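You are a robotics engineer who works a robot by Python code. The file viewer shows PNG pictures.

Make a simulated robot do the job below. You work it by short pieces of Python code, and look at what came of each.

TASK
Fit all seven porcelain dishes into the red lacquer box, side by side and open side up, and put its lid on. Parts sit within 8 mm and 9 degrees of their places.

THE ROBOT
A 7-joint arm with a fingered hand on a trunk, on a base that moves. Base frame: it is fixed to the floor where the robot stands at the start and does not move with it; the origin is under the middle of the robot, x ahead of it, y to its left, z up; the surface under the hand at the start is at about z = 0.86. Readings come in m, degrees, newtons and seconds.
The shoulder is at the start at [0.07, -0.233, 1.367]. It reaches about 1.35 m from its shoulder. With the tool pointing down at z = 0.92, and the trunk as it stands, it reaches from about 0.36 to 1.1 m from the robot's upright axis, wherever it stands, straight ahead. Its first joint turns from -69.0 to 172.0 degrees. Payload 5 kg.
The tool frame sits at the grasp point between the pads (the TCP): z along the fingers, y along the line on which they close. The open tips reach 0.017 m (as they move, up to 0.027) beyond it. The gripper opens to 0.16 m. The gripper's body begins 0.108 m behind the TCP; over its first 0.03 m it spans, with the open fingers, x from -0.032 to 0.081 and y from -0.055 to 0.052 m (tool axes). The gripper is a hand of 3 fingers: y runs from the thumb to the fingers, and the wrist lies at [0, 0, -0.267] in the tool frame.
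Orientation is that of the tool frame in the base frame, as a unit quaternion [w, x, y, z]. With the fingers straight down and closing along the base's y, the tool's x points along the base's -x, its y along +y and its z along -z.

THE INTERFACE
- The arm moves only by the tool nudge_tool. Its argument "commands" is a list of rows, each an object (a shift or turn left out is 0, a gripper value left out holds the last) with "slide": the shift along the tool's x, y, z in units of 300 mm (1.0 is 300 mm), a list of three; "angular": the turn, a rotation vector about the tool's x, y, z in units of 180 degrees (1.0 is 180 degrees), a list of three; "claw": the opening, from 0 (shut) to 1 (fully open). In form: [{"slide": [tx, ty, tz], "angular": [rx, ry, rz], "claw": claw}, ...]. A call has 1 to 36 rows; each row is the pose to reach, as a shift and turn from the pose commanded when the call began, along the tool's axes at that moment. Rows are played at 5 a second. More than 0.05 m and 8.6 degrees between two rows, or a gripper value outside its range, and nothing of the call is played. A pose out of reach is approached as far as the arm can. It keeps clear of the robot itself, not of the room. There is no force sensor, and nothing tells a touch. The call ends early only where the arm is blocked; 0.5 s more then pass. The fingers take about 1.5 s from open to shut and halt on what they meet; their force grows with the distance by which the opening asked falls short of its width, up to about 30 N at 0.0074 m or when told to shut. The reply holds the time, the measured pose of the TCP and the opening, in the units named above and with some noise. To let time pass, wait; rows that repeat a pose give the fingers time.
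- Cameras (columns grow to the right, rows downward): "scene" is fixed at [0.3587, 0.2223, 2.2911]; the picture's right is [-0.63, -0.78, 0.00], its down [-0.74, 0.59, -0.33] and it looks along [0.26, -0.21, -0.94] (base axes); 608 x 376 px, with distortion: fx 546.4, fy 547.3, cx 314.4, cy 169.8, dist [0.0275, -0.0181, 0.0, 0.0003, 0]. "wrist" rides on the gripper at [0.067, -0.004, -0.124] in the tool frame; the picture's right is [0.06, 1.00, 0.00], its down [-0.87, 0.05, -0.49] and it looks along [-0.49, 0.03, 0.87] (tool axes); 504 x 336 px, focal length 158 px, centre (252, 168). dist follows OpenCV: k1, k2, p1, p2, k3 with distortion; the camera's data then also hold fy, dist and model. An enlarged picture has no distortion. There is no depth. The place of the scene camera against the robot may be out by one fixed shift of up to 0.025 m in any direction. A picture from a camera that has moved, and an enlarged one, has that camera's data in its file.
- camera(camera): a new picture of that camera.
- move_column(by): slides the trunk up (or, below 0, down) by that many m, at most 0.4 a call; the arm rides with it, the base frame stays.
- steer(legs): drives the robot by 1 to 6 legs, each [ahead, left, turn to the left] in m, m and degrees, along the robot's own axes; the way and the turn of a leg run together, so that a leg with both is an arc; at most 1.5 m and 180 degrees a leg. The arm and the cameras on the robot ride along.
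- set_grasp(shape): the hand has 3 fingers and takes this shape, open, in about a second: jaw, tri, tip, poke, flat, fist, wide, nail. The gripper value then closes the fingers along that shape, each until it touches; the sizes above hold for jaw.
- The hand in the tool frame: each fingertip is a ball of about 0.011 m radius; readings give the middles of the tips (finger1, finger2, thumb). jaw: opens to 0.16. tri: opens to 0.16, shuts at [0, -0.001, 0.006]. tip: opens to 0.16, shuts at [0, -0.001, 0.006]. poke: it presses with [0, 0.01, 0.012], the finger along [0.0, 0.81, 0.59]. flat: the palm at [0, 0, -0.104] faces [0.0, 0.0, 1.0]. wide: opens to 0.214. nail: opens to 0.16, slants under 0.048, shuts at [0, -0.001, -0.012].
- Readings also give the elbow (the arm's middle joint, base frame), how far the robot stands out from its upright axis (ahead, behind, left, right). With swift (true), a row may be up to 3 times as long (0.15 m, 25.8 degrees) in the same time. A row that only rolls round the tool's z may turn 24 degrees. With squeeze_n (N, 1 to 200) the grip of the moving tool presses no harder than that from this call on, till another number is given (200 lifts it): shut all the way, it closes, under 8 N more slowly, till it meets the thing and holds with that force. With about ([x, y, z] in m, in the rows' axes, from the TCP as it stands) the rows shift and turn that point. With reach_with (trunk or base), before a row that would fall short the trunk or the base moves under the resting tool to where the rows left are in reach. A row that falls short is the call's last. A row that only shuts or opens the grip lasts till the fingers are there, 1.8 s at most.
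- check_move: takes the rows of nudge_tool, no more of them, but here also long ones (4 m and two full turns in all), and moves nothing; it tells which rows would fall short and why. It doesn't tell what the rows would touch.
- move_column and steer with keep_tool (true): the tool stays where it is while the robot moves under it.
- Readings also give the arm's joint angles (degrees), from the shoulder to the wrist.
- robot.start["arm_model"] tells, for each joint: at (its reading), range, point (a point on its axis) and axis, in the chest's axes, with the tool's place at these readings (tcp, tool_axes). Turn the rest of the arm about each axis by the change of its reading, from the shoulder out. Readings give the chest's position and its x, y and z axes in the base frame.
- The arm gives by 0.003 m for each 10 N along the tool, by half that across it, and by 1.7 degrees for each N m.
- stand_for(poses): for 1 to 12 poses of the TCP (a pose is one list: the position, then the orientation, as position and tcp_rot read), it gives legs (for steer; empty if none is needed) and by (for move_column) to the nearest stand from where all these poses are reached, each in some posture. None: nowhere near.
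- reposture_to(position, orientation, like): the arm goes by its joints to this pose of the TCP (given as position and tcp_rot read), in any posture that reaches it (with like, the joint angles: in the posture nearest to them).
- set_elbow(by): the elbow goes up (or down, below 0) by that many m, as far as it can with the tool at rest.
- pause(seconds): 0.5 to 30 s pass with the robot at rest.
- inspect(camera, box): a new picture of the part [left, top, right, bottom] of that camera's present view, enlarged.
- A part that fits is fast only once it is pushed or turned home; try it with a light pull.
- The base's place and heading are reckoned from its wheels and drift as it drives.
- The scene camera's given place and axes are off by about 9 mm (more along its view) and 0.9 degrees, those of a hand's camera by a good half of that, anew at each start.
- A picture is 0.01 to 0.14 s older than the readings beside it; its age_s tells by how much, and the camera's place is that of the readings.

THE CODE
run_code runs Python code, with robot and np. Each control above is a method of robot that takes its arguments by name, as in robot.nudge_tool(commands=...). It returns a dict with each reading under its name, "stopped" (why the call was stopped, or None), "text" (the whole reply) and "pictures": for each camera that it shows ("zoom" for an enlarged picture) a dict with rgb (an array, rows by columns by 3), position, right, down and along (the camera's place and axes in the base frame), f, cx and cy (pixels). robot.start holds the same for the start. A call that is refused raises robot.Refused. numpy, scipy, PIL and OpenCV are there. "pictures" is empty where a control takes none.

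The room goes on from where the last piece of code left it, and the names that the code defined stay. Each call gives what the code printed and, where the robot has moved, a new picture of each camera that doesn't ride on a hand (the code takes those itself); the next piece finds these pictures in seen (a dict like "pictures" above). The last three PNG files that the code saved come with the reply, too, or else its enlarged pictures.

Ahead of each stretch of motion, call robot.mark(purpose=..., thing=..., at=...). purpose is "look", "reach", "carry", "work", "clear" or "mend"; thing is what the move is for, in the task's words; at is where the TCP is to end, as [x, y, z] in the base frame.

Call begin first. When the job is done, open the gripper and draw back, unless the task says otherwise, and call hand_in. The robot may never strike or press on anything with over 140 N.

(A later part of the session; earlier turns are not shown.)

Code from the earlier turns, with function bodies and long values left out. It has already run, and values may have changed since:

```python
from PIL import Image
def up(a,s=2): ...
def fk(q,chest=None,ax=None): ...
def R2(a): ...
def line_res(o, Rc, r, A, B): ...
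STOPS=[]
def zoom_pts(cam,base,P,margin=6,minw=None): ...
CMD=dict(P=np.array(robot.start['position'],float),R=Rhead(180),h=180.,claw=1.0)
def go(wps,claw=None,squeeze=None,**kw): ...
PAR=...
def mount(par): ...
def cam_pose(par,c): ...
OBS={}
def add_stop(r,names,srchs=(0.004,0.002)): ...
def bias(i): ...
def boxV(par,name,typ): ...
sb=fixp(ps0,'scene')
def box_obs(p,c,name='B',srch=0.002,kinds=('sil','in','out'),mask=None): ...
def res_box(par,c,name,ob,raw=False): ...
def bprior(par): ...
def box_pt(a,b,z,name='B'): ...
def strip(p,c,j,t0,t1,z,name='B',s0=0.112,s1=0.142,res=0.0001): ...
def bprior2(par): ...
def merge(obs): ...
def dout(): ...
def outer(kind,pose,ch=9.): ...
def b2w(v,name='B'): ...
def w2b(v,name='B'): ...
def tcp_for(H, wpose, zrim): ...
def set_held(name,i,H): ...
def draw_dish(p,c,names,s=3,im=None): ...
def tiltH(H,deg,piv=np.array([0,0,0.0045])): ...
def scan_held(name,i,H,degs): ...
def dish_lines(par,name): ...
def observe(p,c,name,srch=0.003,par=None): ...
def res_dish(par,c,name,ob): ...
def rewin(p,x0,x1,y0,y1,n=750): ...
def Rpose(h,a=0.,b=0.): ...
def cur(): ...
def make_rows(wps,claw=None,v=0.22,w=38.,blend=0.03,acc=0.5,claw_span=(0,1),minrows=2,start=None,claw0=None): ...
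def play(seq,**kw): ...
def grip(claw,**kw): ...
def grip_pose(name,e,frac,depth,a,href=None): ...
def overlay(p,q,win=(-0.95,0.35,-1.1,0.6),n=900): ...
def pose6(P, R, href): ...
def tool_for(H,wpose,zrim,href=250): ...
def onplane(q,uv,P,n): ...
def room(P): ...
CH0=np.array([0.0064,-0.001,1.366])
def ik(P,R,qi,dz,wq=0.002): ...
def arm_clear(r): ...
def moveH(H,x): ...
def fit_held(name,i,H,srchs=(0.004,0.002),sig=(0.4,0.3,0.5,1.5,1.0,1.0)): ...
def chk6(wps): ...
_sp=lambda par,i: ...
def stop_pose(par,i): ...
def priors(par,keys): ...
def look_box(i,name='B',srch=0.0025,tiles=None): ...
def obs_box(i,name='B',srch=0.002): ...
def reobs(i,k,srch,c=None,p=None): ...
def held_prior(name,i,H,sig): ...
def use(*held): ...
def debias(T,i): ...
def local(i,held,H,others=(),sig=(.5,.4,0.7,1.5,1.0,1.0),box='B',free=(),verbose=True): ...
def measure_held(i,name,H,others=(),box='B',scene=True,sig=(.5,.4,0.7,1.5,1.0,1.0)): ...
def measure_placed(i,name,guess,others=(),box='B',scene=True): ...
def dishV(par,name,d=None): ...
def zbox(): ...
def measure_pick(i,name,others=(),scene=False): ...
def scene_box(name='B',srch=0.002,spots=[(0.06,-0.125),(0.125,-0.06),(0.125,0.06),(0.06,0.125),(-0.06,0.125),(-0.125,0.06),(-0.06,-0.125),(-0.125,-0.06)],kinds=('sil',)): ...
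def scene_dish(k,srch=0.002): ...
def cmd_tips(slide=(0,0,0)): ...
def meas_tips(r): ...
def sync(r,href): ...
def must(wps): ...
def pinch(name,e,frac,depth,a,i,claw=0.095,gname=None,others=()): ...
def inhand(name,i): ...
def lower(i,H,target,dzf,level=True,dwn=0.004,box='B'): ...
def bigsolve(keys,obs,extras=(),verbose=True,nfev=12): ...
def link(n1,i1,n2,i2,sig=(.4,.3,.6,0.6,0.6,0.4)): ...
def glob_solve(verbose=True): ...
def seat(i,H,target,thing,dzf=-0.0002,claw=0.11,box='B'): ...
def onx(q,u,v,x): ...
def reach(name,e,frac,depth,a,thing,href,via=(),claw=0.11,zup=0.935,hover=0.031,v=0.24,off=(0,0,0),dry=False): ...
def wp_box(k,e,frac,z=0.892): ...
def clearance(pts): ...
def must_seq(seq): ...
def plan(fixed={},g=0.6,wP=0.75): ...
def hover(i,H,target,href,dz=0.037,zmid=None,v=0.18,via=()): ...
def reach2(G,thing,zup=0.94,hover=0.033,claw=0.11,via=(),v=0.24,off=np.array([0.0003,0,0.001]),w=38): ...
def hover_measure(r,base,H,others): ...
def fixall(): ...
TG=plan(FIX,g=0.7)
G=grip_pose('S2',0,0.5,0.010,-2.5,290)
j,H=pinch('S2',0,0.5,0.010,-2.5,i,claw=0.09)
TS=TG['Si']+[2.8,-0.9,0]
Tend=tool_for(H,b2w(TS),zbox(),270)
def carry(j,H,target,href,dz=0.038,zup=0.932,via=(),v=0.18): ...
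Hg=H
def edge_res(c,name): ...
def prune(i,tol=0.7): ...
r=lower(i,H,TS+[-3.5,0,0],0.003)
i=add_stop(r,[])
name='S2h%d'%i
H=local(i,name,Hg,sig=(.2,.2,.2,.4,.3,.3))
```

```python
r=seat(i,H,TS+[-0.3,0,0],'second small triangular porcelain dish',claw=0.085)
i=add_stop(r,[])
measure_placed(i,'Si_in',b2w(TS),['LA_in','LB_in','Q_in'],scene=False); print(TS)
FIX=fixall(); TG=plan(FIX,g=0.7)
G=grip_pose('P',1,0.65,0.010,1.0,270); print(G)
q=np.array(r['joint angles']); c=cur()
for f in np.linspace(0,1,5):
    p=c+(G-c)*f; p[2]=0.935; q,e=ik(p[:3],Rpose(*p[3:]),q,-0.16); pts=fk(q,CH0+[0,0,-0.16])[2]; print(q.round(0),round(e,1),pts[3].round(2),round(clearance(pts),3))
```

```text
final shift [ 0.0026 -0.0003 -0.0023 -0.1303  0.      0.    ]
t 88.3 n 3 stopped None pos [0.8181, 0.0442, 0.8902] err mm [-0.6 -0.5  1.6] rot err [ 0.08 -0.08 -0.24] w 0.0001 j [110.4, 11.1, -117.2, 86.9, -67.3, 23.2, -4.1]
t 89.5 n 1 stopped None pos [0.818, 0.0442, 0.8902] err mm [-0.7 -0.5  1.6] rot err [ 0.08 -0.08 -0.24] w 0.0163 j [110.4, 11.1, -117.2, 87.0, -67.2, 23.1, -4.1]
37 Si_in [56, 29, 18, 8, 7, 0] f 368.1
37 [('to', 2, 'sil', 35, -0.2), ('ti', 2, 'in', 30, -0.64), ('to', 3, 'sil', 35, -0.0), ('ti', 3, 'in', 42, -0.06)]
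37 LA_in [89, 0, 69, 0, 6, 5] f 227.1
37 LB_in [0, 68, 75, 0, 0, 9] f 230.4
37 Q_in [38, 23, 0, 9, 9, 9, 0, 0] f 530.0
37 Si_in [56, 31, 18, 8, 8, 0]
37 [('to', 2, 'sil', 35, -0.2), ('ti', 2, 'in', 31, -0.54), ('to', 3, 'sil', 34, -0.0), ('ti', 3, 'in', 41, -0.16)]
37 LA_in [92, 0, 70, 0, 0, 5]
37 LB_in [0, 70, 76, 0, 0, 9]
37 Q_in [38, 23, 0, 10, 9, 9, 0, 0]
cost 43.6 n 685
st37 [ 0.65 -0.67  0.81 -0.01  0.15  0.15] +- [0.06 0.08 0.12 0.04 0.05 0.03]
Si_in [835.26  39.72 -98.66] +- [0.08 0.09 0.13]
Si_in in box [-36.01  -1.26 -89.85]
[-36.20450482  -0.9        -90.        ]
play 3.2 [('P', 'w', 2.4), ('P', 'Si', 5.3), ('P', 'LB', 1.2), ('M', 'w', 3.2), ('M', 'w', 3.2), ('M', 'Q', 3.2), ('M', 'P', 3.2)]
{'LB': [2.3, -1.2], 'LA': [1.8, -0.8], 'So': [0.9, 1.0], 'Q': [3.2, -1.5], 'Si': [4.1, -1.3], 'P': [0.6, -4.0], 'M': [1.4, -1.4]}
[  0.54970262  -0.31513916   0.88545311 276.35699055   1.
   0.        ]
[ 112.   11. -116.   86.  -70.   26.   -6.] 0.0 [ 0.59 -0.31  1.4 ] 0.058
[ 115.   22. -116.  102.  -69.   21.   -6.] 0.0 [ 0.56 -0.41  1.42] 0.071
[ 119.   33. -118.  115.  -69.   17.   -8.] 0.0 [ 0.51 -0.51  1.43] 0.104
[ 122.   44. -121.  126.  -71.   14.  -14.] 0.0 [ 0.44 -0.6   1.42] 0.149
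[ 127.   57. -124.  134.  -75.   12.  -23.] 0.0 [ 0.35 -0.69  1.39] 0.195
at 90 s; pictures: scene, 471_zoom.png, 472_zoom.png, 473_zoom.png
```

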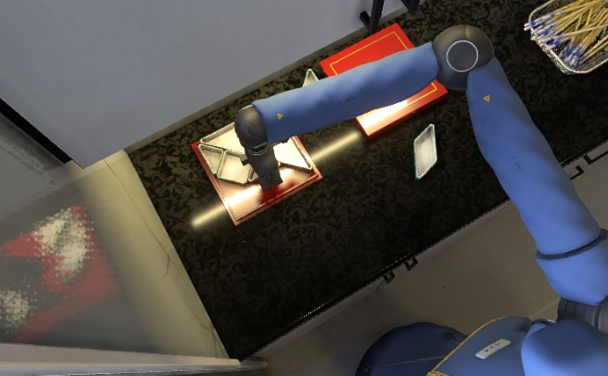

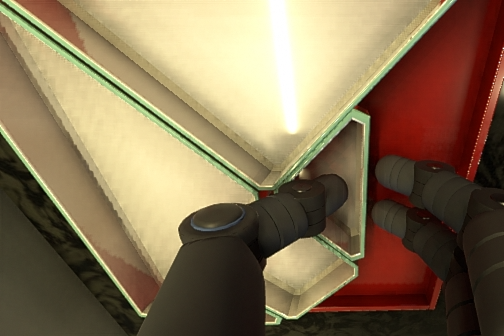

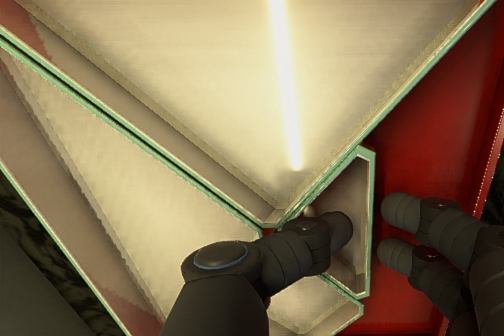

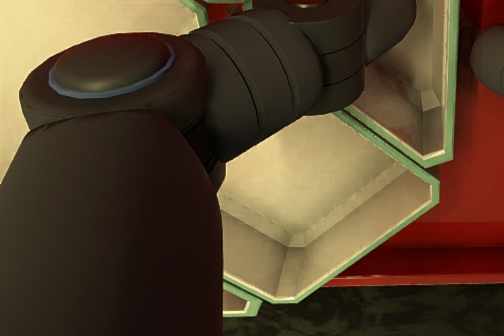

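```python
r=reach2(G,'parallelogram porcelain dish',zup=0.935,claw=0.10,v=0.22,off=np.array([0.001,-0.001,0.002]))
i=add_stop(r,[]); measure_pick(i,'P')
Image.fromarray(draw_dish(STOPS[i]['base'],i,['P'],s=3)).save('a.png')
OBS[('scene','B',3)]=scene_box()
for k in ('LB_in','LA_in','So_in','Q_in','Si_in'): zs=scene_dish(k); print(k,edge_res('scene',k))
zb=zoom_pts('scene',sb,boxV(PAR,'B','pt'),margin=3); Image.fromarray(up(zb['rgb'],2.5)).save('b.png')
```

```text
t 93.0 n 15 stopped None pos [0.5471, -0.3148, 0.9158] err mm [-1.6 -0.7 -0.7] rot err [-0.11 -0.03 -0.13] w 0.0149 j [126.7, 55.9, -125.6, 135.2, -73.0, 9.8, -21.9]
elbow [0.3543, -0.6826, 1.3919] 0.208
38 P [36, 36, 48, 25, 8, 8, 8, 8] f 264.1
38 P [35, 36, 50, 27, 8, 8, 8, 8]
cost 60.9 n 192
st38 [ 0.29 -0.23  0.91  0.11 -0.07 -0.2 ] +- [0.08 0.13 0.18 0.08 0.08 0.06]
bias (array([-0.00131376, -0.00089559,  0.00025695]), np.float64(0.33069231703728974))
scene box [('pt', 0, 'sil', 149, 0.2), ('pt', 2, 'sil', 142, -0.0), ('pb', 3, 'sil', 146, 0.1)]
scene LB_in [99, 92, 88, 8, 8, 9]
LB_in [-0.15, 0.21, -0.22, 0.61, -0.52, 0.3]
scene LA_in [118, 84, 90, 8, 7, 9]
LA_in [-0.01, 0.15, 0.03, 0.82, 0.98, -0.05]
scene So_in [56, 35, 35, 8, 8, 9]
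So_in [0.09, 0.01, 0.05, -0.32, 0.19, 0.16]
scene Q_in [38, 38, 38, 38, 9, 9, 9, 9]
Q_in [0.03, -0.12, -0.19, 0.15, 0.1, -0.18, 0.19, 0.06]
scene Si_in [47, 35, 35, 0, 0, 9]
Si_in [0.05, -0.09, 0.18, None, None, -0.02]
at 93 s; pictures: scene, a.png, b.png
```

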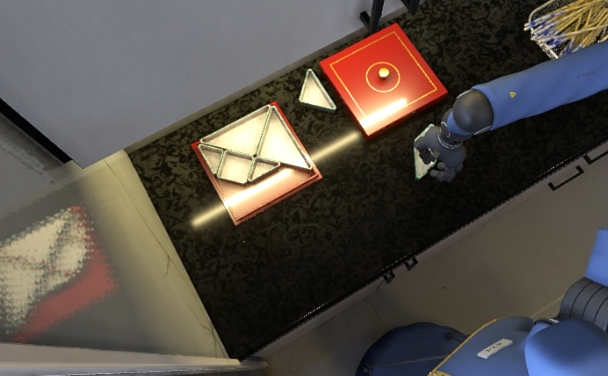

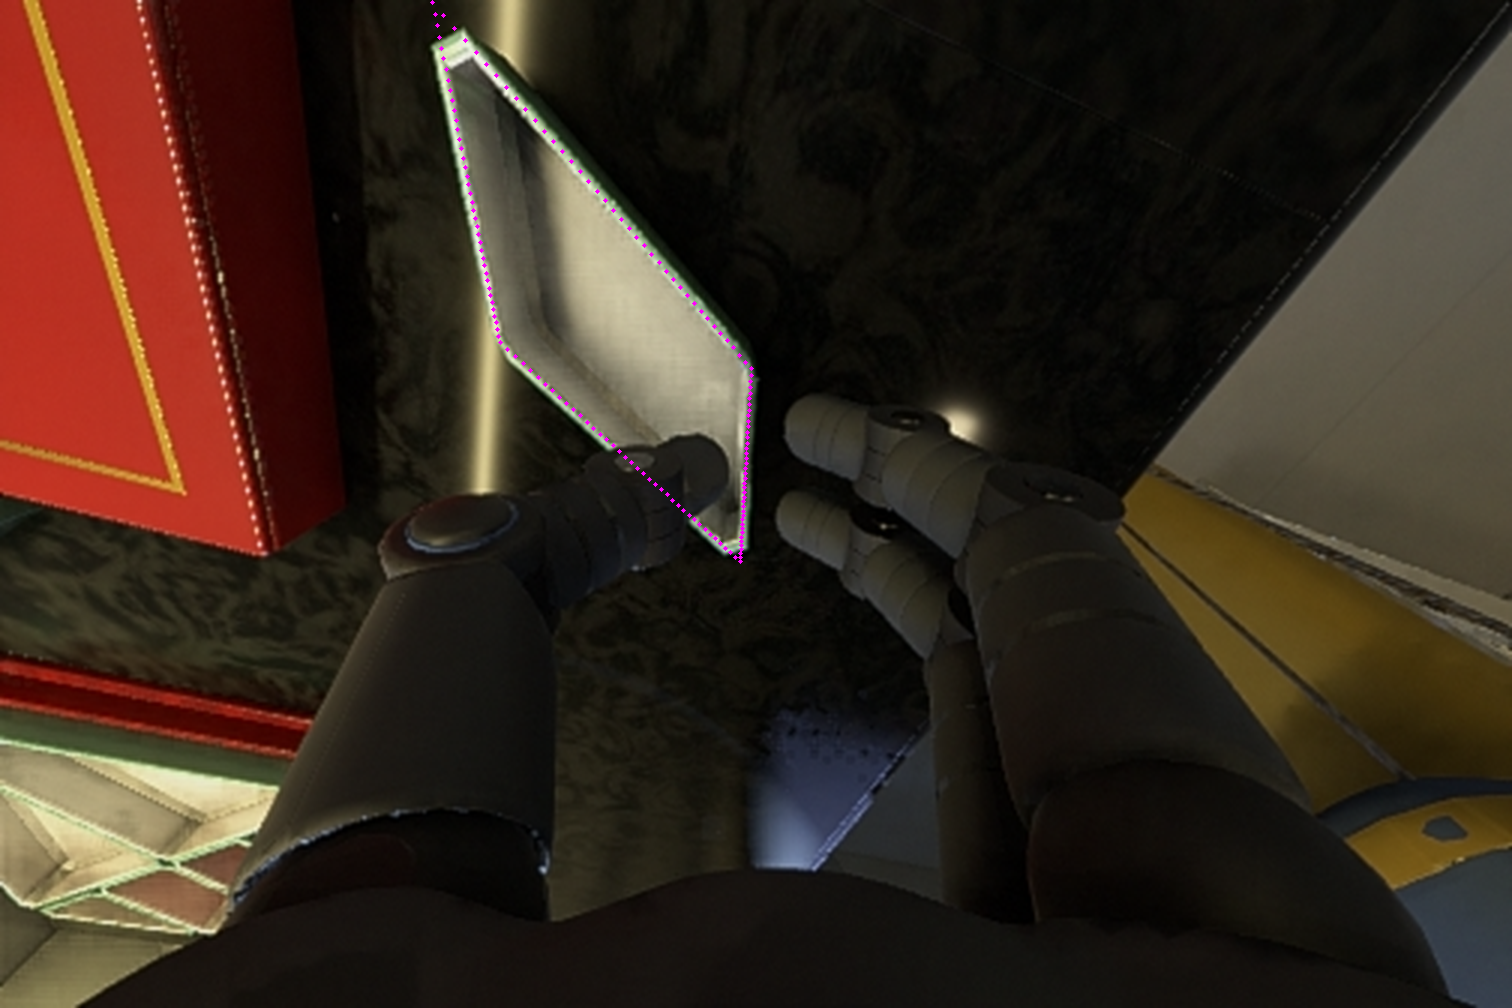

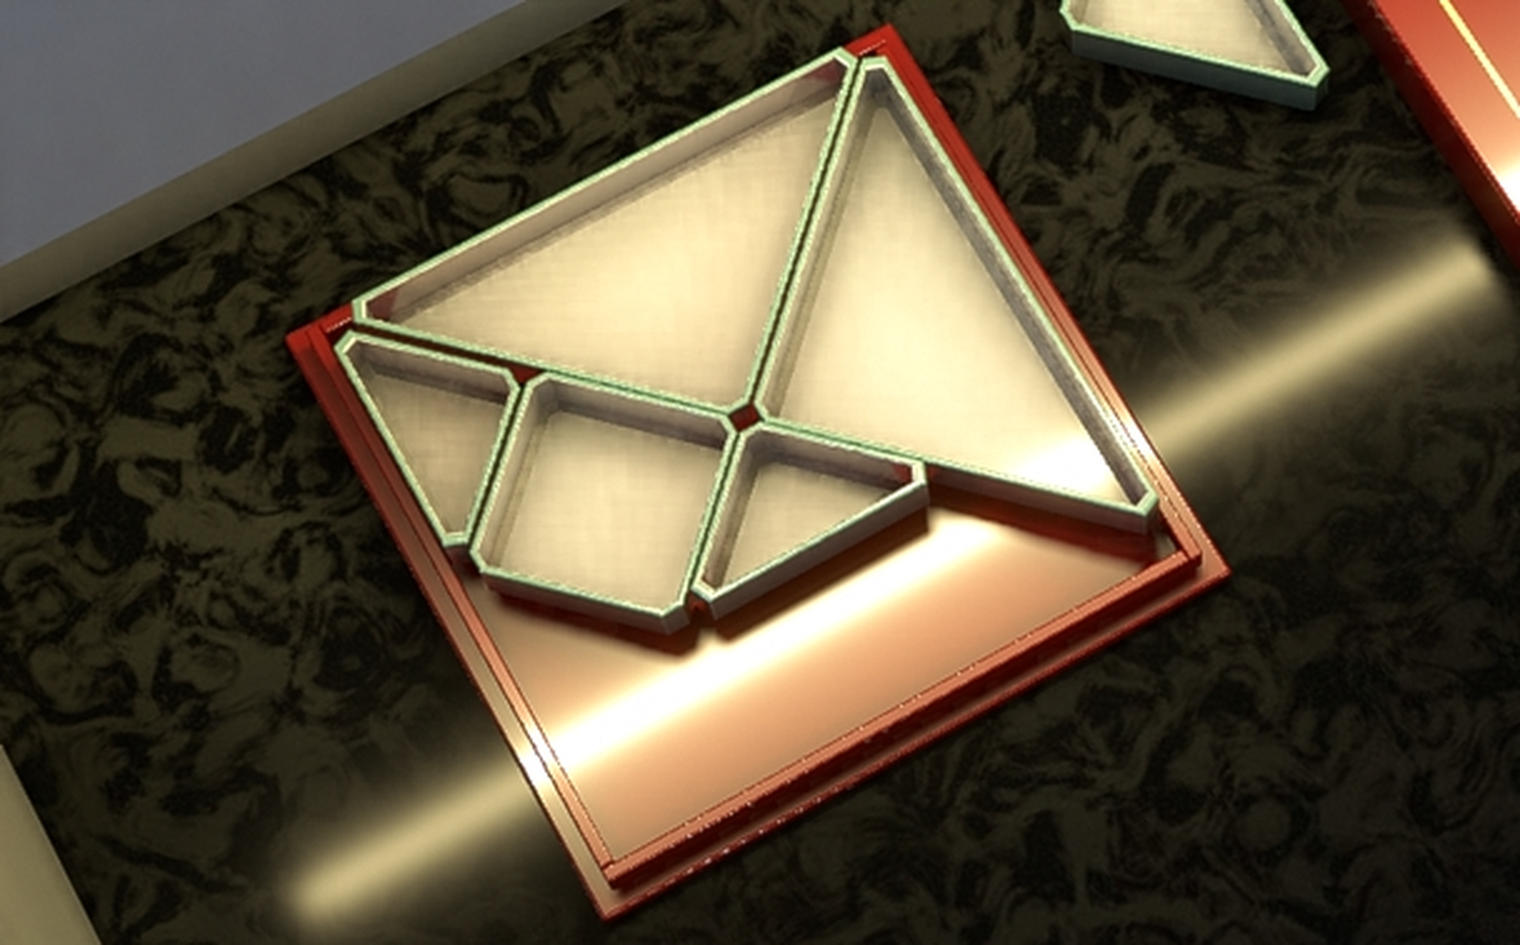

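```python
print(edge_res(i,'P'))
j,H=pinch('P',1,0.65,0.0105,1.0,i,claw=0.09)
glob_solve()
FIX=fixall(); TG=plan(FIX,g=0.7); H=inhand('Pg',j)
TP=TG['P']+[0,0,180]
Tend=tool_for(H,b2w(TP),zbox(),230); print(Tend)
robot.mark(purpose='carry',thing='parallelogram porcelain dish',at=[float(a) for a in Tend[:3]])
c=cur(); u=c.copy(); u[:3]+=[0.0,0.004,0.04]; must([u])
r=go([u],acc=0.25)
i=add_stop(r,[])
H1=fit_held('Ph%d'%i,i,H)
Image.fromarray(overlay(STOPS[j]['pics']['Pg'],STOPS[i]['pics']['Ph%d'%i],win=(-0.95,0.25,-1.1,0.35),n=800)).save('a.png')
```

```text
[0.02, -0.21, 0.34, 0.08, 0.44, 0.01, 0.33, -0.66]
t 95.1 n 5 stopped None pos [0.5513, -0.3158, 0.8844] err mm [ 0.3 -1.6 -0.3] rot err [0.12 0.13 0.03] w 0.0001 j [123.7, 55.4, -127.2, 134.6, -71.2, 5.9, -21.7]
[[0.0151, 0.01, 0.0063], [-0.0149, 0.0099, 0.0063], [0.0001, -0.0097, 0.0039]]
39 Pg [34, 36, 44, 36, 8, 8, 8, 0] f 237.7
39 Pg [35, 36, 43, 36, 8, 8, 8, 0]
cost 18.0 n 186
st39 [ 0.3  -0.69  0.66  0.06  0.02  0.02] +- [0.5  0.69 0.14 0.08 0.08 0.08]
Pg [ 593.93 -339.04  141.29] +- [0.51 0.7  0.11]
moved [ 0.68 -0.28 -0.07] in hand [ 26.8 -39.9  -4.5]
cost 1031.8 19569
m1 [-2.49 -0.53 -1.77 -0.32  0.3   0.33] +- [0.16 0.19 0.38 0.03 0.03 0.04]
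sc [-2.34 18.29 -7.18  0.27 -0.02  0.4 ] +- [1.2  1.12 0.95 0.05 0.04 0.03]
geo [240.68   3.28 890.36] +- [0.2  0.03 0.4 ]
bgeo [241.9    6.3  270.72 880.52 866.15 859.93] +- [0.24 0.09 0.21 0.42 0.48 0.47]
dz [6.] +- [0.12]
bs [-1.17  1.37 -0.12] +- [0.43 0.71 0.05]
B [871.13  35.36  -8.82] +- [0.19 0.18 0.04]
LB_in [860.76 -45.42  -8.76] +- [0.19 0.17 0.04]
LA_in [951.96  22.03  81.08] +- [0.2  0.19 0.04]
So_in [946.86 125.99 171.34] +- [0.2  0.2  0.07]
Q_in [883.16  92.85 216.19] +- [0.19 0.18 0.08]
Si_in [835.22  39.49 -98.91] +- [0.18 0.18 0.1 ]
s 17
worst [((38, 'P'), 0.78), ((35, 'Q_in'), 0.66), ((3, 'L1g'), 0.64), (('scene', 'L1h12'), 0.64), ((19, 'LB_in'), 0.64), (('scene', 'L2h19'), 0.6)]
play 3.16 [('P', 'w', 2.4), ('P', 'Si', 5.3), ('P', 'LB', 1.2), ('M', 'w', 3.2), ('M', 'w', 3.2), ('M', 'Q', 3.2), ('M', 'P', 3.2)]
{'LB': [2.1, -1.2], 'LA': [1.7, -0.8], 'So': [0.8, 0.9], 'Q': [3.1, -1.5], 'Si': [4.0, -1.4], 'P': [0.7, -3.8], 'M': [1.5, -1.5]}
[7.75954139e-01 6.36578583e-02 8.90801328e-01 2.15914981e+02
 1.17257031e+00 2.36050055e-01]
t 96.5 n 5 stopped None pos [0.5512, -0.3116, 0.9255] err mm [ 0.2 -1.4  0.8] rot err [0.12 0.13 0.03] w 0.0001 j [128.0, 55.1, -125.7, 135.0, -73.1, 10.9, -20.9]
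40 Ph40 [34, 36, 45, 34, 10, 8, 10, 0] f 238.0
Ph40 change in hand [-0.22  0.1  -0.11  0.63  0.14  0.45] +- [0.18 0.08 0.27 0.29 0.33 0.14] cost 33.3 [35, 36, 47, 36, 10, 8, 10, 0] world [ 5.932e+02 -3.344e+02  1.408e+02  9.316e+02 -1.000e-01 -6.000e-01]
at 97 s; pictures: scene, a.png
```

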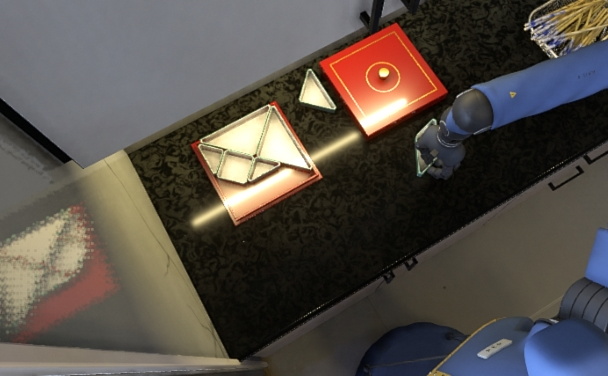

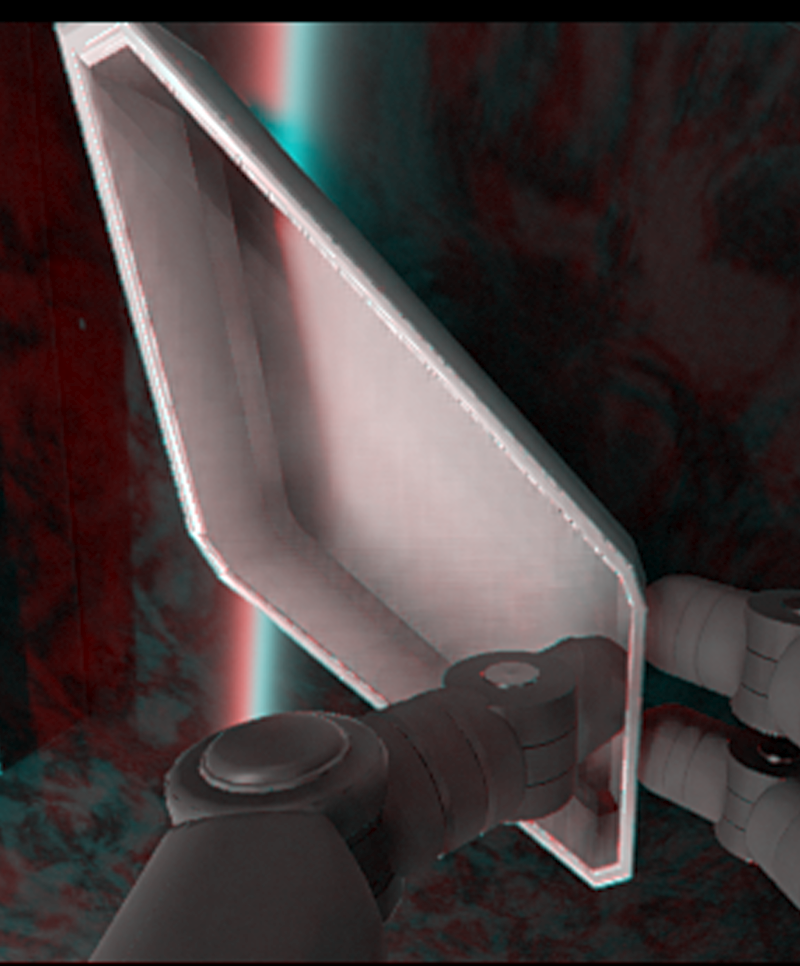

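```python
H=H1
def finger_clear(T,gap=0.0):
    """min clearance (mm) of outer fingers to the box walls; gap = extra opening of each side"""
    R=Rpose(*T[3:]); out=[]; hb=PAR['bgeo'][0]/2; zw=PAR['bgeo'][3]
    for x in (0.015,-0.015):
        X=np.linspace([x,0.0100+gap,0.0062],[x,0.031+gap*0.8,-0.0105],12)@R.T+T[:3]; X=X*1000
        ab=(X[:,:2]-PAR['B'][:2])@R2(PAR['B'][2]); m=np.abs(ab).max(1)
        hd=np.maximum(np.maximum(hb-m,m-hb-6.2),0); out.append((np.hypot(hd,np.maximum(X[:,2]-zw,0))-11).min())
    return np.round(out,1)
for da in (0,2,3,4):
    for dzf in (0,0.002,0.003,0.004,0.005):
        T=tool_for(H,b2w(TP+[da,da,0]),zbox()+dzf,220); print(da,dzf,finger_clear(T)[0],finger_clear(T,0.0035)[0],end=' | ')
    print()
```

```text
0 0 -4.7 -6.4 | 0 0.002 -3.3 -4.7 | 0 0.003 -2.5 -3.7 | 0 0.004 -1.7 -2.8 | 0 0.005 -0.8 -1.8 | 
2 0 -3.3 -5.1 | 2 0.002 -1.9 -3.7 | 2 0.003 -1.3 -2.8 | 2 0.004 -0.5 -2.0 | 2 0.005 0.3 -1.1 | 
3 0 -2.5 -4.4 | 3 0.002 -1.2 -3.0 | 3 0.003 -0.5 -2.3 | 3 0.004 0.2 -1.5 | 3 0.005 0.9 -0.6 | 
4 0 -1.7 -3.6 | 4 0.002 -0.4 -2.3 | 4 0.003 0.2 -1.6 | 4 0.004 0.9 -0.9 | 4 0.005 1.6 -0.1 |
at 97 s; pictures: none, as the robot has not moved
```

```python
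TP=TG['P']+[3,3,180]; c=cur()
r=hover(i,H,TP+[-1.2,2.5,0],230,dz=0.039,via=[(0.62,-0.13,0.935,245,c[4],c[5])],v=0.2)
i,H=hover_measure(r,'P',H,['LB_in','Si_in','Q_in']); prune(i); H=local(i,'Ph%d'%i,H1,sig=(.3,.3,.3,.6,.4,.3)); print(TP)
```

```text
t 100.6 n 18 stopped None pos [0.7786, 0.0697, 0.9296] err mm [ 0.3 -0.2  0.7] rot err [-0.01 -0.15  0.14] w 0.0001 j [113.0, 10.5, -113.5, 92.7, -70.3, 21.2, 45.0]
[0.5903, -0.2991, 1.4113] 0.055
41 [('to', 0, 'sil', 16, -1.9), ('to', 2, 'sil', 39, -0.2), ('pb', 3, 'sil', 52, 0.1)]
41 LB_in [111, 39, 16, 0, 8, 0] f 277.0
41 Si_in [0, 11, 0, 0, 0, 0] f 609.2
41 Q_in [29, 0, 0, 38, 9, 0, 0, 0] f 841.3
41 Ph41 [34, 33, 55, 35, 10, 8, 10, 0] f 237.7
41 [('pt', 0, 'sil', 16, -0.6), ('to', 2, 'sil', 40, -0.1), ('ti', 2, 'in', 36, 0.07), ('pb', 3, 'sil', 54, 0.1)]
41 LB_in [112, 43, 16, 0, 8, 0] f 278.9
41 Si_in [0, 11, 0, 0, 0, 0] f 609.2
41 Q_in [29, 0, 0, 38, 9, 0, 0, 0] f 841.3
41 Ph41 [34, 32, 59, 36, 10, 8, 10, 0]
41 [('pt', 0, 'sil', 17, -0.4), ('to', 2, 'sil', 40, -0.2), ('ti', 2, 'in', 37, -0.03), ('pb', 3, 'sil', 52, -0.2)]
41 LB_in [112, 66, 15, 0, 8, 0]
41 Si_in [0, 11, 0, 0, 0, 0]
41 Q_in [29, 0, 0, 38, 9, 0, 0, 0]
cost 88.7 n 641
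st41 [ 0.28 -0.83  1.22 -0.05  0.19 -0.12] +- [0.13 0.15 0.15 0.04 0.07 0.05]
Ph41 [ 7.8111e+02  2.0720e+01  8.1920e+01  9.3461e+02  9.2000e-01 -1.1000e+00] +- [0.14 0.22 0.15 0.28 0.29 0.41]
change in hand [-0.08 -0.29  1.15  0.16 -1.52 -0.72] | in box [-86.71 -28.28  90.74] above floor 38.24 tilt [ 0.92 -1.1 ]
bias (array([ 0.00058768, -0.00103495,  0.00192487]), np.float64(-0.019603613615828408))
LB_in [-0.09, 0.09, 0.21, None, -0.08, None]
Si_in [None, 0.34, None, None, None, None]
Q_in [0.0, None, None, -0.03, -0.08, None, None, None]
Ph41 [0.1, 0.16, 0.05, 0.02, -0.19, -0.65, -0.23, None]
cost 91.6 n 641
st41 [ 0.28 -0.83  1.22 -0.05  0.19 -0.12] +- [0.13 0.15 0.15 0.04 0.07 0.05]
Ph41 [ 7.8109e+02  2.0750e+01  8.1860e+01  9.3475e+02  9.4000e-01 -8.6000e-01] +- [0.14 0.22 0.15 0.27 0.27 0.39]
change in hand [-0.08 -0.24  0.98 -0.01 -1.34 -0.66] | in box [-86.74 -28.25  90.68] above floor 38.39 tilt [ 0.94 -0.86]
[-86.53016    -30.93019807  90.        ]
at 101 s; pictures: scene, a.png
```

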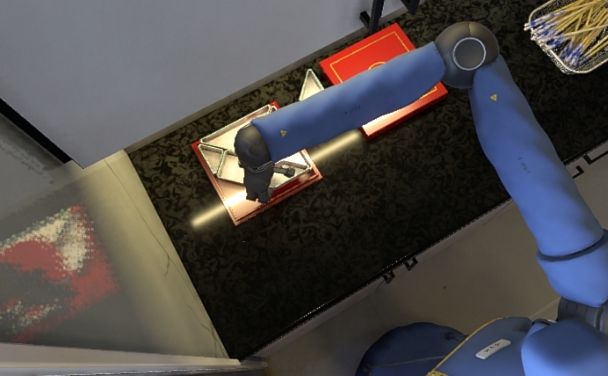

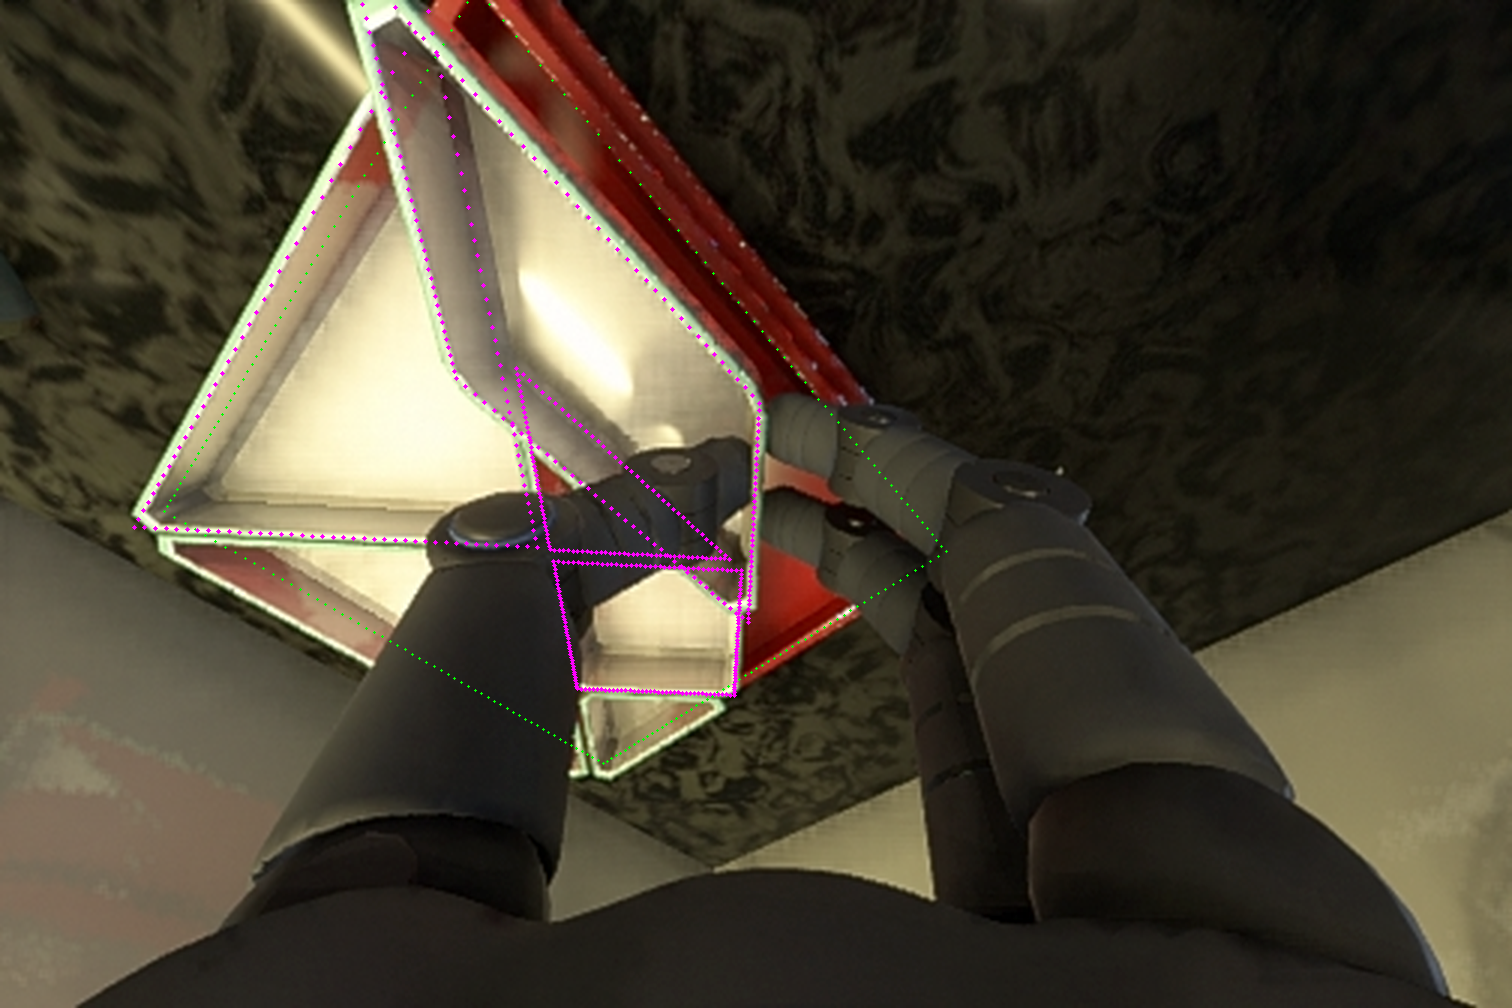

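```python
name='Ph%d'%i
Image.fromarray(overlay(STOPS[40]['pics']['Ph40'],STOPS[i]['pics'][name],win=(-0.95,0.25,-1.1,0.35),n=800)).save('a.png')
OBS[(i,'Si_in')]=[r_[:0] for r_ in OBS[(i,'Si_in')]]
H=local(i,name,H1,sig=(.5,.4,1.5,1.5,2,1)); reobs(i,name,0.0015); H=local(i,name,H1,sig=(.5,.4,1.5,1.5,2,1)); print(edge_res(i,name))
zs=zoom_pts('scene',sb,dishV(PAR,name)[0],margin=3,minw=101); reobs(i,name,0.002,'scene',zs); print(edge_res('scene',name))
H=local(i,name,H1,sig=(.5,.4,1.5,1.5,2,1)); print(edge_res('scene',name),edge_res(i,name))
Image.fromarray(draw_dish(zs,'scene',[name],s=2)).save('b.png')
```

```text
cost 67.6 n 630
st41 [ 0.23 -0.59  1.13 -0.    0.2  -0.06] +- [0.13 0.15 0.15 0.04 0.07 0.04]
Ph41 [ 7.8109e+02  2.0900e+01  8.1970e+01  9.3414e+02  7.3000e-01 -1.8600e+00] +- [0.15 0.24 0.16 0.29 0.34 0.44]
change in hand [-0.13 -0.43  1.7   0.72 -2.02 -0.82] | in box [-86.76 -28.1   90.79] above floor 37.78 tilt [ 0.73 -1.86]
41 Ph41 [29, 25, 59, 36, 10, 8, 10, 0]
cost 37.4 n 618
st41 [ 0.23 -0.59  1.13 -0.    0.2  -0.06] +- [0.13 0.15 0.15 0.04 0.07 0.04]
Ph41 [781.02  20.8   82.21 934.11   1.    -2.18] +- [0.14 0.23 0.15 0.27 0.28 0.43]
change in hand [ 0.08 -0.34  1.52  0.69 -2.44 -1.06] | in box [-86.81 -28.2   91.03] above floor 37.75 tilt [ 1.   -2.18]
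[0.11, 0.04, 0.03, -0.02, -0.11, -0.25, -0.12, None]
scene Ph41 [0, 0, 53, 33, 10, 0, 10, 8]
[None, None, 0.25, 0.43, 0.14, None, 0.28, 0.87]
cost 49.7 n 732
st41 [ 0.48 -0.23  1.24  0.01  0.33  0.03] +- [0.09 0.13 0.14 0.04 0.06 0.04]
Ph41 [ 7.8132e+02  2.1560e+01  8.1810e+01  9.3447e+02  5.2000e-01 -1.5000e+00] +- [0.09 0.11 0.1  0.22 0.23 0.3 ]
change in hand [-0.34 -0.24  1.64  0.65 -1.74 -0.76] | in box [-86.63 -27.41  90.63] above floor 38.11 tilt [ 0.52 -1.5 ]
[None, None, -0.0, 0.1, 0.04, None, 0.19, 0.19] [0.14, 0.1, 0.02, -0.06, -0.16, -0.3, -0.13, None]
at 101 s; pictures: a.png, b.png
```

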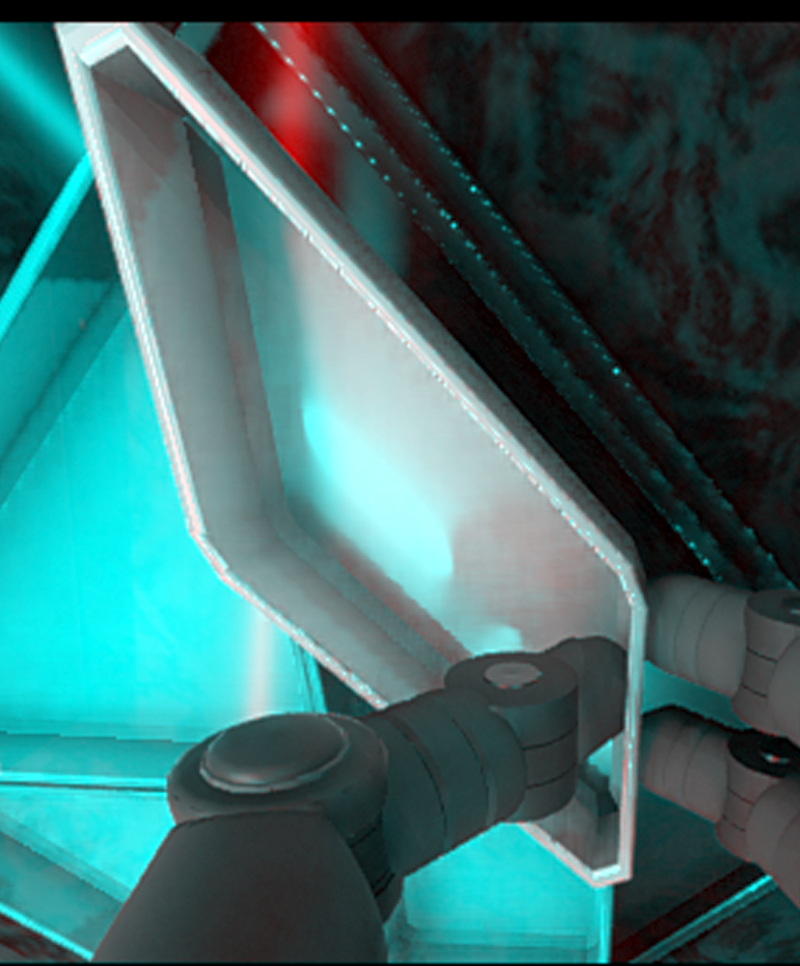

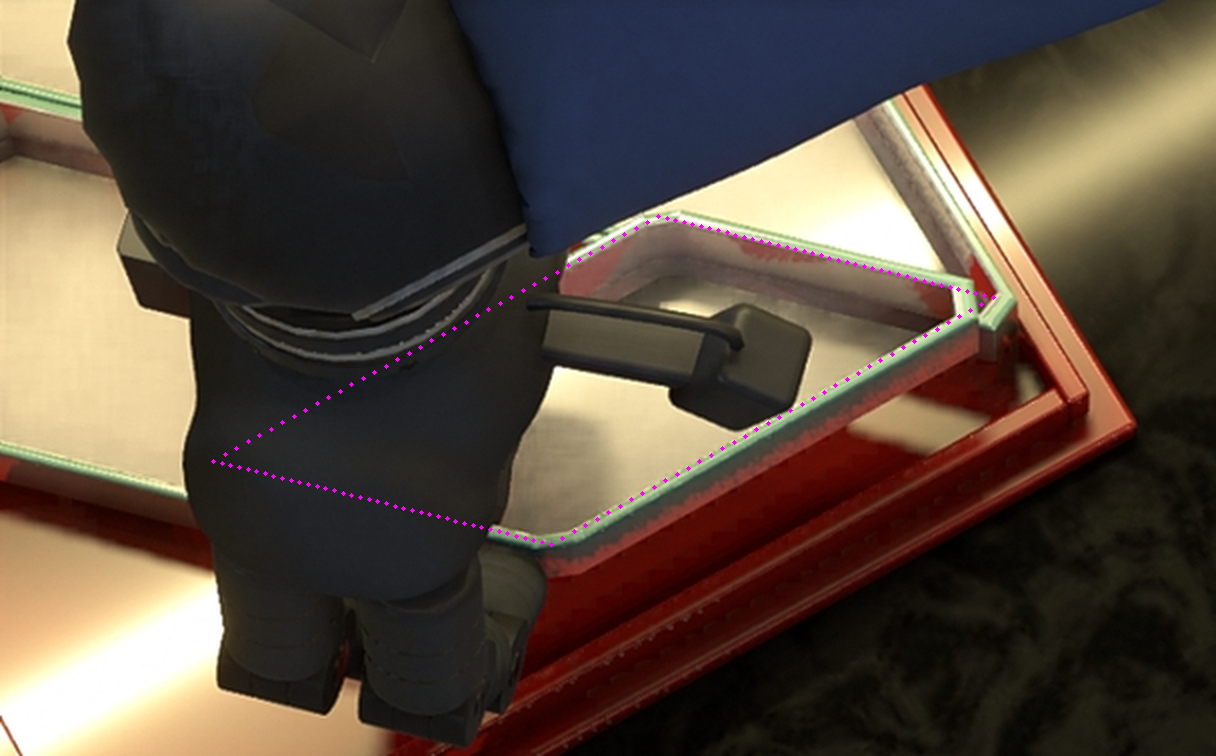

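```python
SIGT=(.05,.05,.05,.1,.1,.05)
H=local(i,name,H1,sig=SIGT); print(edge_res('scene',name),edge_res(i,name))
def gaps(k,pose):
    """smallest gap (mm) of piece k at pose (box frame) to walls and placed pieces"""
    A=outer(k[0],pose); out={'wall':round(float(PAR['bgeo'][0]/2-np.abs(A).max()),1)}
    for o,v in fixall().items():
        if o==k: continue
        B=outer(o[0],v); best=-1e9
        for X,Y in ((A,B),(B,A)):
            for n in range(len(X)):
                d=X[(n+1)%len(X)]-X[n]; nr=np.array([d[1],-d[0]])/np.linalg.norm(d); best=max(best,((Y-X[n])@nr).min())
        if best<12: out[o]=round(float(best),1)
    return out
print(gaps('P',w2b(PAR[name][:3])),gaps('P',TP+[-1.2,2.0,0]),gaps('P',TP))
r=lower(i,H,TP+[-1.2,2.0,0],0.0065)
i=add_stop(r,[]); name='Ph%d'%i
H=measure_held(i,name,H1,['LA_in','LB_in','Q_in'],scene=True,sig=SIGT); print(edge_res('scene',name),edge_res(i,name)); print(bias(i),TP,gaps('P',w2b(PAR[name][:3])))
Image.fromarray(draw_dish(STOPS[i]['pics'][name],i,[name,'LB_in','Si_in'],s=3)).save('a.png')
Image.fromarray(draw_dish(STOPS[i]['pics']['scene'],'scene',[name],s=2)).save('b.png')
```

```text
cost 101.0 n 732
st41 [ 0.41 -0.25  1.16  0.04  0.3   0.01] +- [0.08 0.1  0.14 0.04 0.06 0.03]
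Ph41 [7.8087e+02 2.1580e+01 8.1410e+01 9.3575e+02 6.2000e-01 2.6000e-01] +- [0.08 0.11 0.09 0.19 0.15 0.21]
change in hand [-0.08  0.03  0.15 -0.52 -0.35 -0.36] | in box [-87.08 -27.46  90.23] above floor 39.39 tilt [0.62 0.26]
[None, None, -0.12, 0.02, -0.23, None, -0.16, 0.54] [0.09, 0.16, 0.09, 0.25, -0.21, -0.12, -0.11, None]
{'wall': 4.7, 'LB': 3.8, 'Q': 9.0, 'Si': 2.7} {'wall': 4.2, 'LB': 3.5, 'Q': 10.3, 'Si': 3.5} {'wall': 5.4, 'LB': 1.2, 'Q': 10.9, 'Si': 2.3}
[-0.0007 -0.0014 -0.0334 -0.2381  0.6562  0.1534]
t 101.9 n 5 stopped None pos [0.7766, 0.0681, 0.8988] err mm [-1.  -0.4  3.3] rot err [-0.04  0.01 -0.2 ] w 0.0001 j [110.8, 10.2, -114.3, 93.0, -69.6, 18.7, 45.4]
42 Ph42 [34, 30, 54, 35, 10, 7, 10, 0] f 237.7
42 [('to', 0, 'sil', 14, 1.05), ('to', 2, 'sil', 41, 1.5), ('ti', 2, 'in', 35, 1.68), ('pb', 3, 'sil', 45, 0.6)]
42 LA_in [61, 5, 45, 7, 0, 0] f 405.6
42 LB_in [118, 78, 62, 0, 8, 0] f 257.3
42 Q_in [38, 28, 0, 0, 0, 8, 0, 0] f 803.0
scene Ph42 [0, 0, 49, 36, 10, 0, 10, 8]
42 Ph42 [35, 30, 60, 36, 10, 7, 10, 0]
42 [('to', 0, 'sil', 15, 0.9), ('to', 2, 'sil', 40, -0.1), ('ti', 2, 'in', 37, -0.02), ('pb', 3, 'sil', 42, -0.2)]
42 LA_in [60, 6, 75, 5, 0, 0]
42 LB_in [118, 63, 62, 0, 8, 0]
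42 Q_in [38, 28, 0, 38, 9, 9, 0, 0]
scene Ph42 [0, 0, 47, 36, 10, 0, 10, 8]
cost 170.6 n 970
st42 [ 0.66 -1.05 -1.32 -0.01  0.04  0.08] +- [0.07 0.08 0.1  0.03 0.04 0.03]
Ph42 [ 7.7915e+02  1.9280e+01  8.1340e+01  9.0304e+02 -1.3000e-01 -4.0000e-02] +- [0.08 0.09 0.08 0.17 0.15 0.18]
change in hand [-0.19 -0.03  0.2  -0.3  -0.2  -0.25] | in box [-88.43 -29.99  90.16] above floor 6.68 tilt [-0.13 -0.04]
[None, None, -0.22, -0.11, -0.17, None, -0.15, 0.6] [-0.09, 0.22, 0.09, 0.38, -0.32, -0.18, -0.0, None]
(array([-0.00038868, -0.00145809,  0.0019876 ]), np.float64(0.12045683928081985)) [-86.53016    -30.93019807  90.        ] {'wall': 3.4, 'LB': 3.1, 'Q': 11.7, 'Si': 4.1}
at 102 s; pictures: scene, a.png, b.png
```

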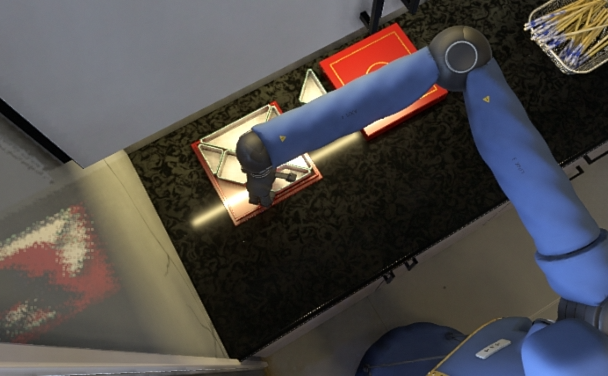

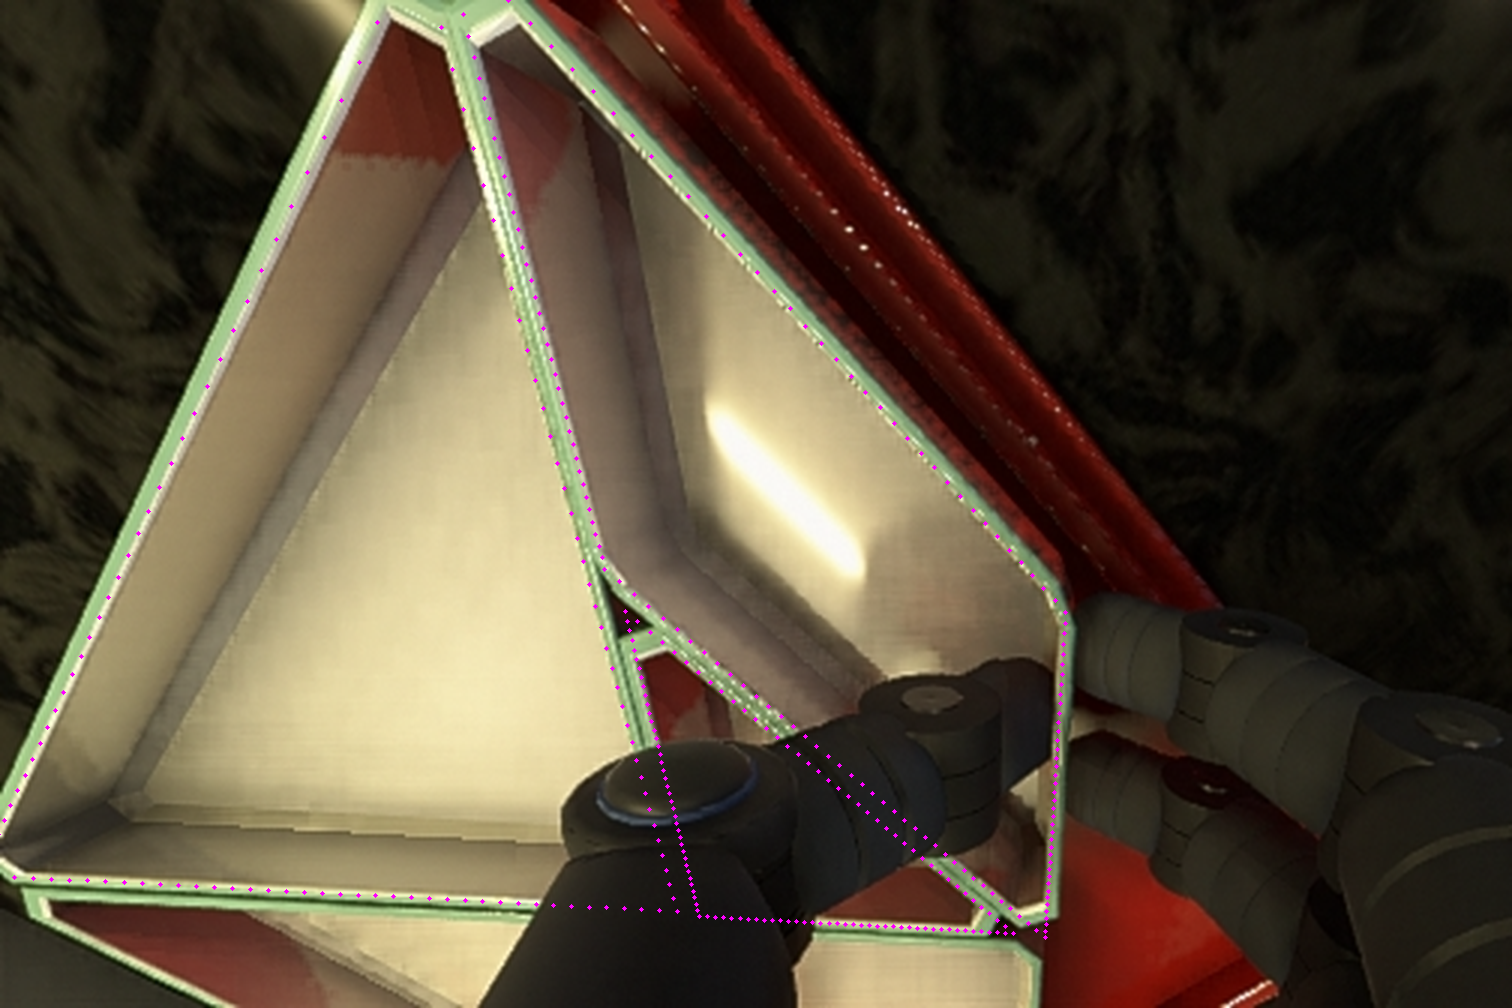

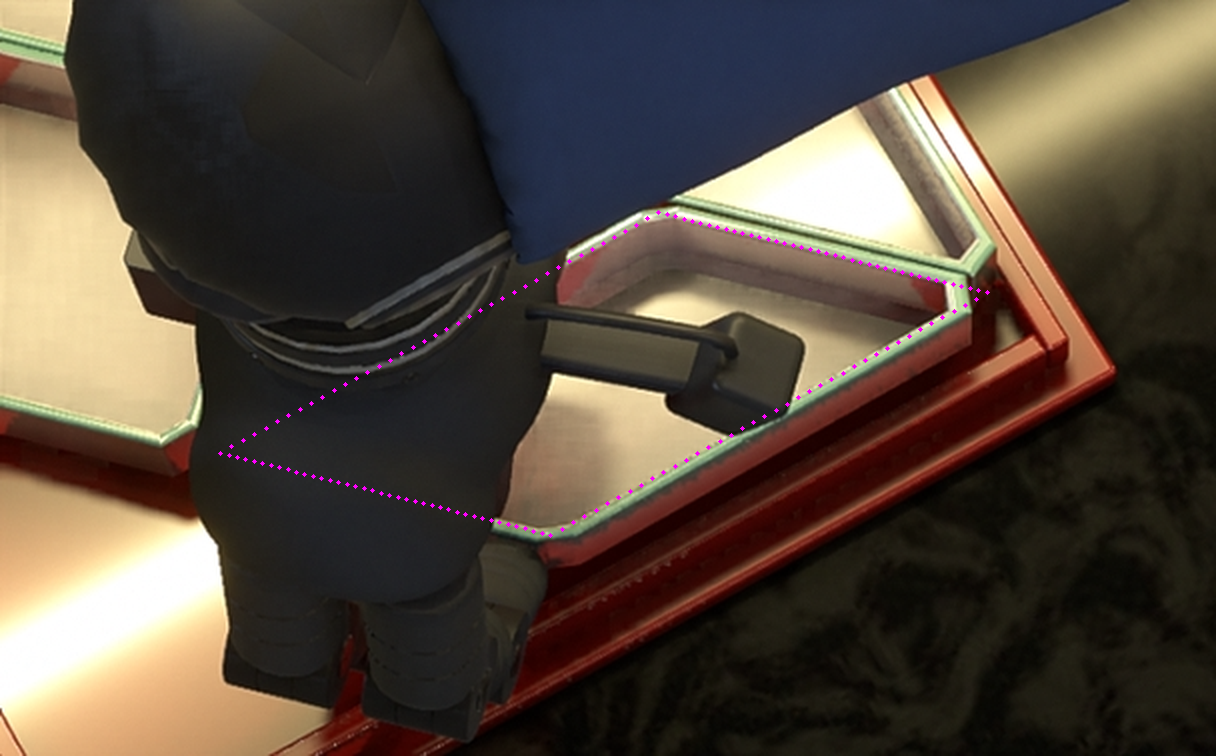

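```python
TP2=TP+[0.7,0.3,0]; print(gaps('P',TP2))
T=debias(tool_for(H,b2w(TP2),zbox()+0.0036,CMD['h']),i); c=cur(); print((T-c).round(4))
mid=T.copy(); mid[2]=c[2]-0.001
r=play(make_rows([mid,T],v=0.02,acc=0.05,blend=0.002))
robot.mark(purpose='clear',thing='parallelogram porcelain dish',at=[float(T[0]),float(T[1]),0.935])
u=cur(); u[2]+=0.001; u2=u.copy(); u2[2]+=0.0015
r=play([(u,0.035),(u,0.035),(u2,0.05)])
print(r['fingertips'])
i=add_stop(r,[])
measure_placed(i,'P_in',b2w(TP2),['LA_in','LB_in','Q_in'],scene=True); print(TP2,edge_res(i,'P_in'),edge_res('scene','P_in'))
Image.fromarray(draw_dish(STOPS[i]['pics']['P_in'],i,['P_in'],s=3)).save('a.png')
Image.fromarray(draw_dish(STOPS[i]['pics']['scene'],'scene',['P_in'],s=2)).save('b.png')
```

```text
{'wall': 6.1, 'LB': 0.9, 'Q': 10.2, 'Si': 1.6}
[ 0.0026 -0.001  -0.003  -0.1599 -0.1265 -0.0472]
t 103.0 n 4 stopped None pos [0.7798, 0.0672, 0.8954] err mm [-0.4 -0.3  2.9] rot err [ 0.08  0.06 -0.26] w 0.0001 j [110.6, 10.1, -114.4, 92.6, -69.5, 18.5, 45.2]
t 104.5 n 3 stopped None pos [0.7813, 0.0658, 0.8981] err mm [ 1.1 -1.7  3.1] rot err [ 0.19  0.1  -0.26] w 0.0075 j [110.7, 10.1, -114.4, 92.4, -69.7, 18.7, 45.0]
[[0.0142, 0.0148, 0.0059], [-0.0152, 0.0136, 0.0057], [0.0005, -0.0139, 0.0042]]
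43 P_in [32, 30, 58, 36, 10, 7, 10, 0] f 246.1
43 [('to', 0, 'sil', 13, 2.0), ('to', 2, 'sil', 40, 0.5), ('ti', 2, 'in', 36, 0.67), ('pb', 3, 'sil', 43, -0.5)]
43 LA_in [7, 17, 69, 7, 7, 0] f 407.7
43 LB_in [119, 56, 42, 0, 0, 0] f 254.0
43 Q_in [38, 35, 0, 15, 9, 9, 0, 0] f 791.0
scene P_in [0, 0, 54, 36, 10, 0, 10, 8]
43 P_in [33, 30, 60, 36, 10, 8, 10, 6]
43 [('to', 0, 'sil', 15, 1.1), ('to', 2, 'sil', 41, -0.1), ('ti', 2, 'in', 38, 0.08), ('pb', 3, 'sil', 43, 0.1)]
43 LA_in [49, 22, 70, 8, 8, 0]
43 LB_in [119, 58, 49, 0, 8, 0]
43 Q_in [38, 34, 0, 38, 9, 9, 0, 0]
scene P_in [0, 0, 55, 36, 10, 0, 10, 8]
cost 144.9 n 980
st43 [-0.37  0.54 -0.8  -0.08  0.18  0.03] +- [0.07 0.08 0.08 0.03 0.04 0.03]
P_in [782.2   19.08  80.35] +- [0.06 0.07 0.06]
P_in in box [-85.38 -29.73  89.17]
[-85.83016    -30.63019807  90.        ] [0.13, 0.56, -0.12, 0.09, -0.17, -0.08, -0.21, 0.66] [None, None, -0.07, -0.11, -0.04, None, -0.02, 0.45]
at 104 s; pictures: scene, a.png, b.png
```

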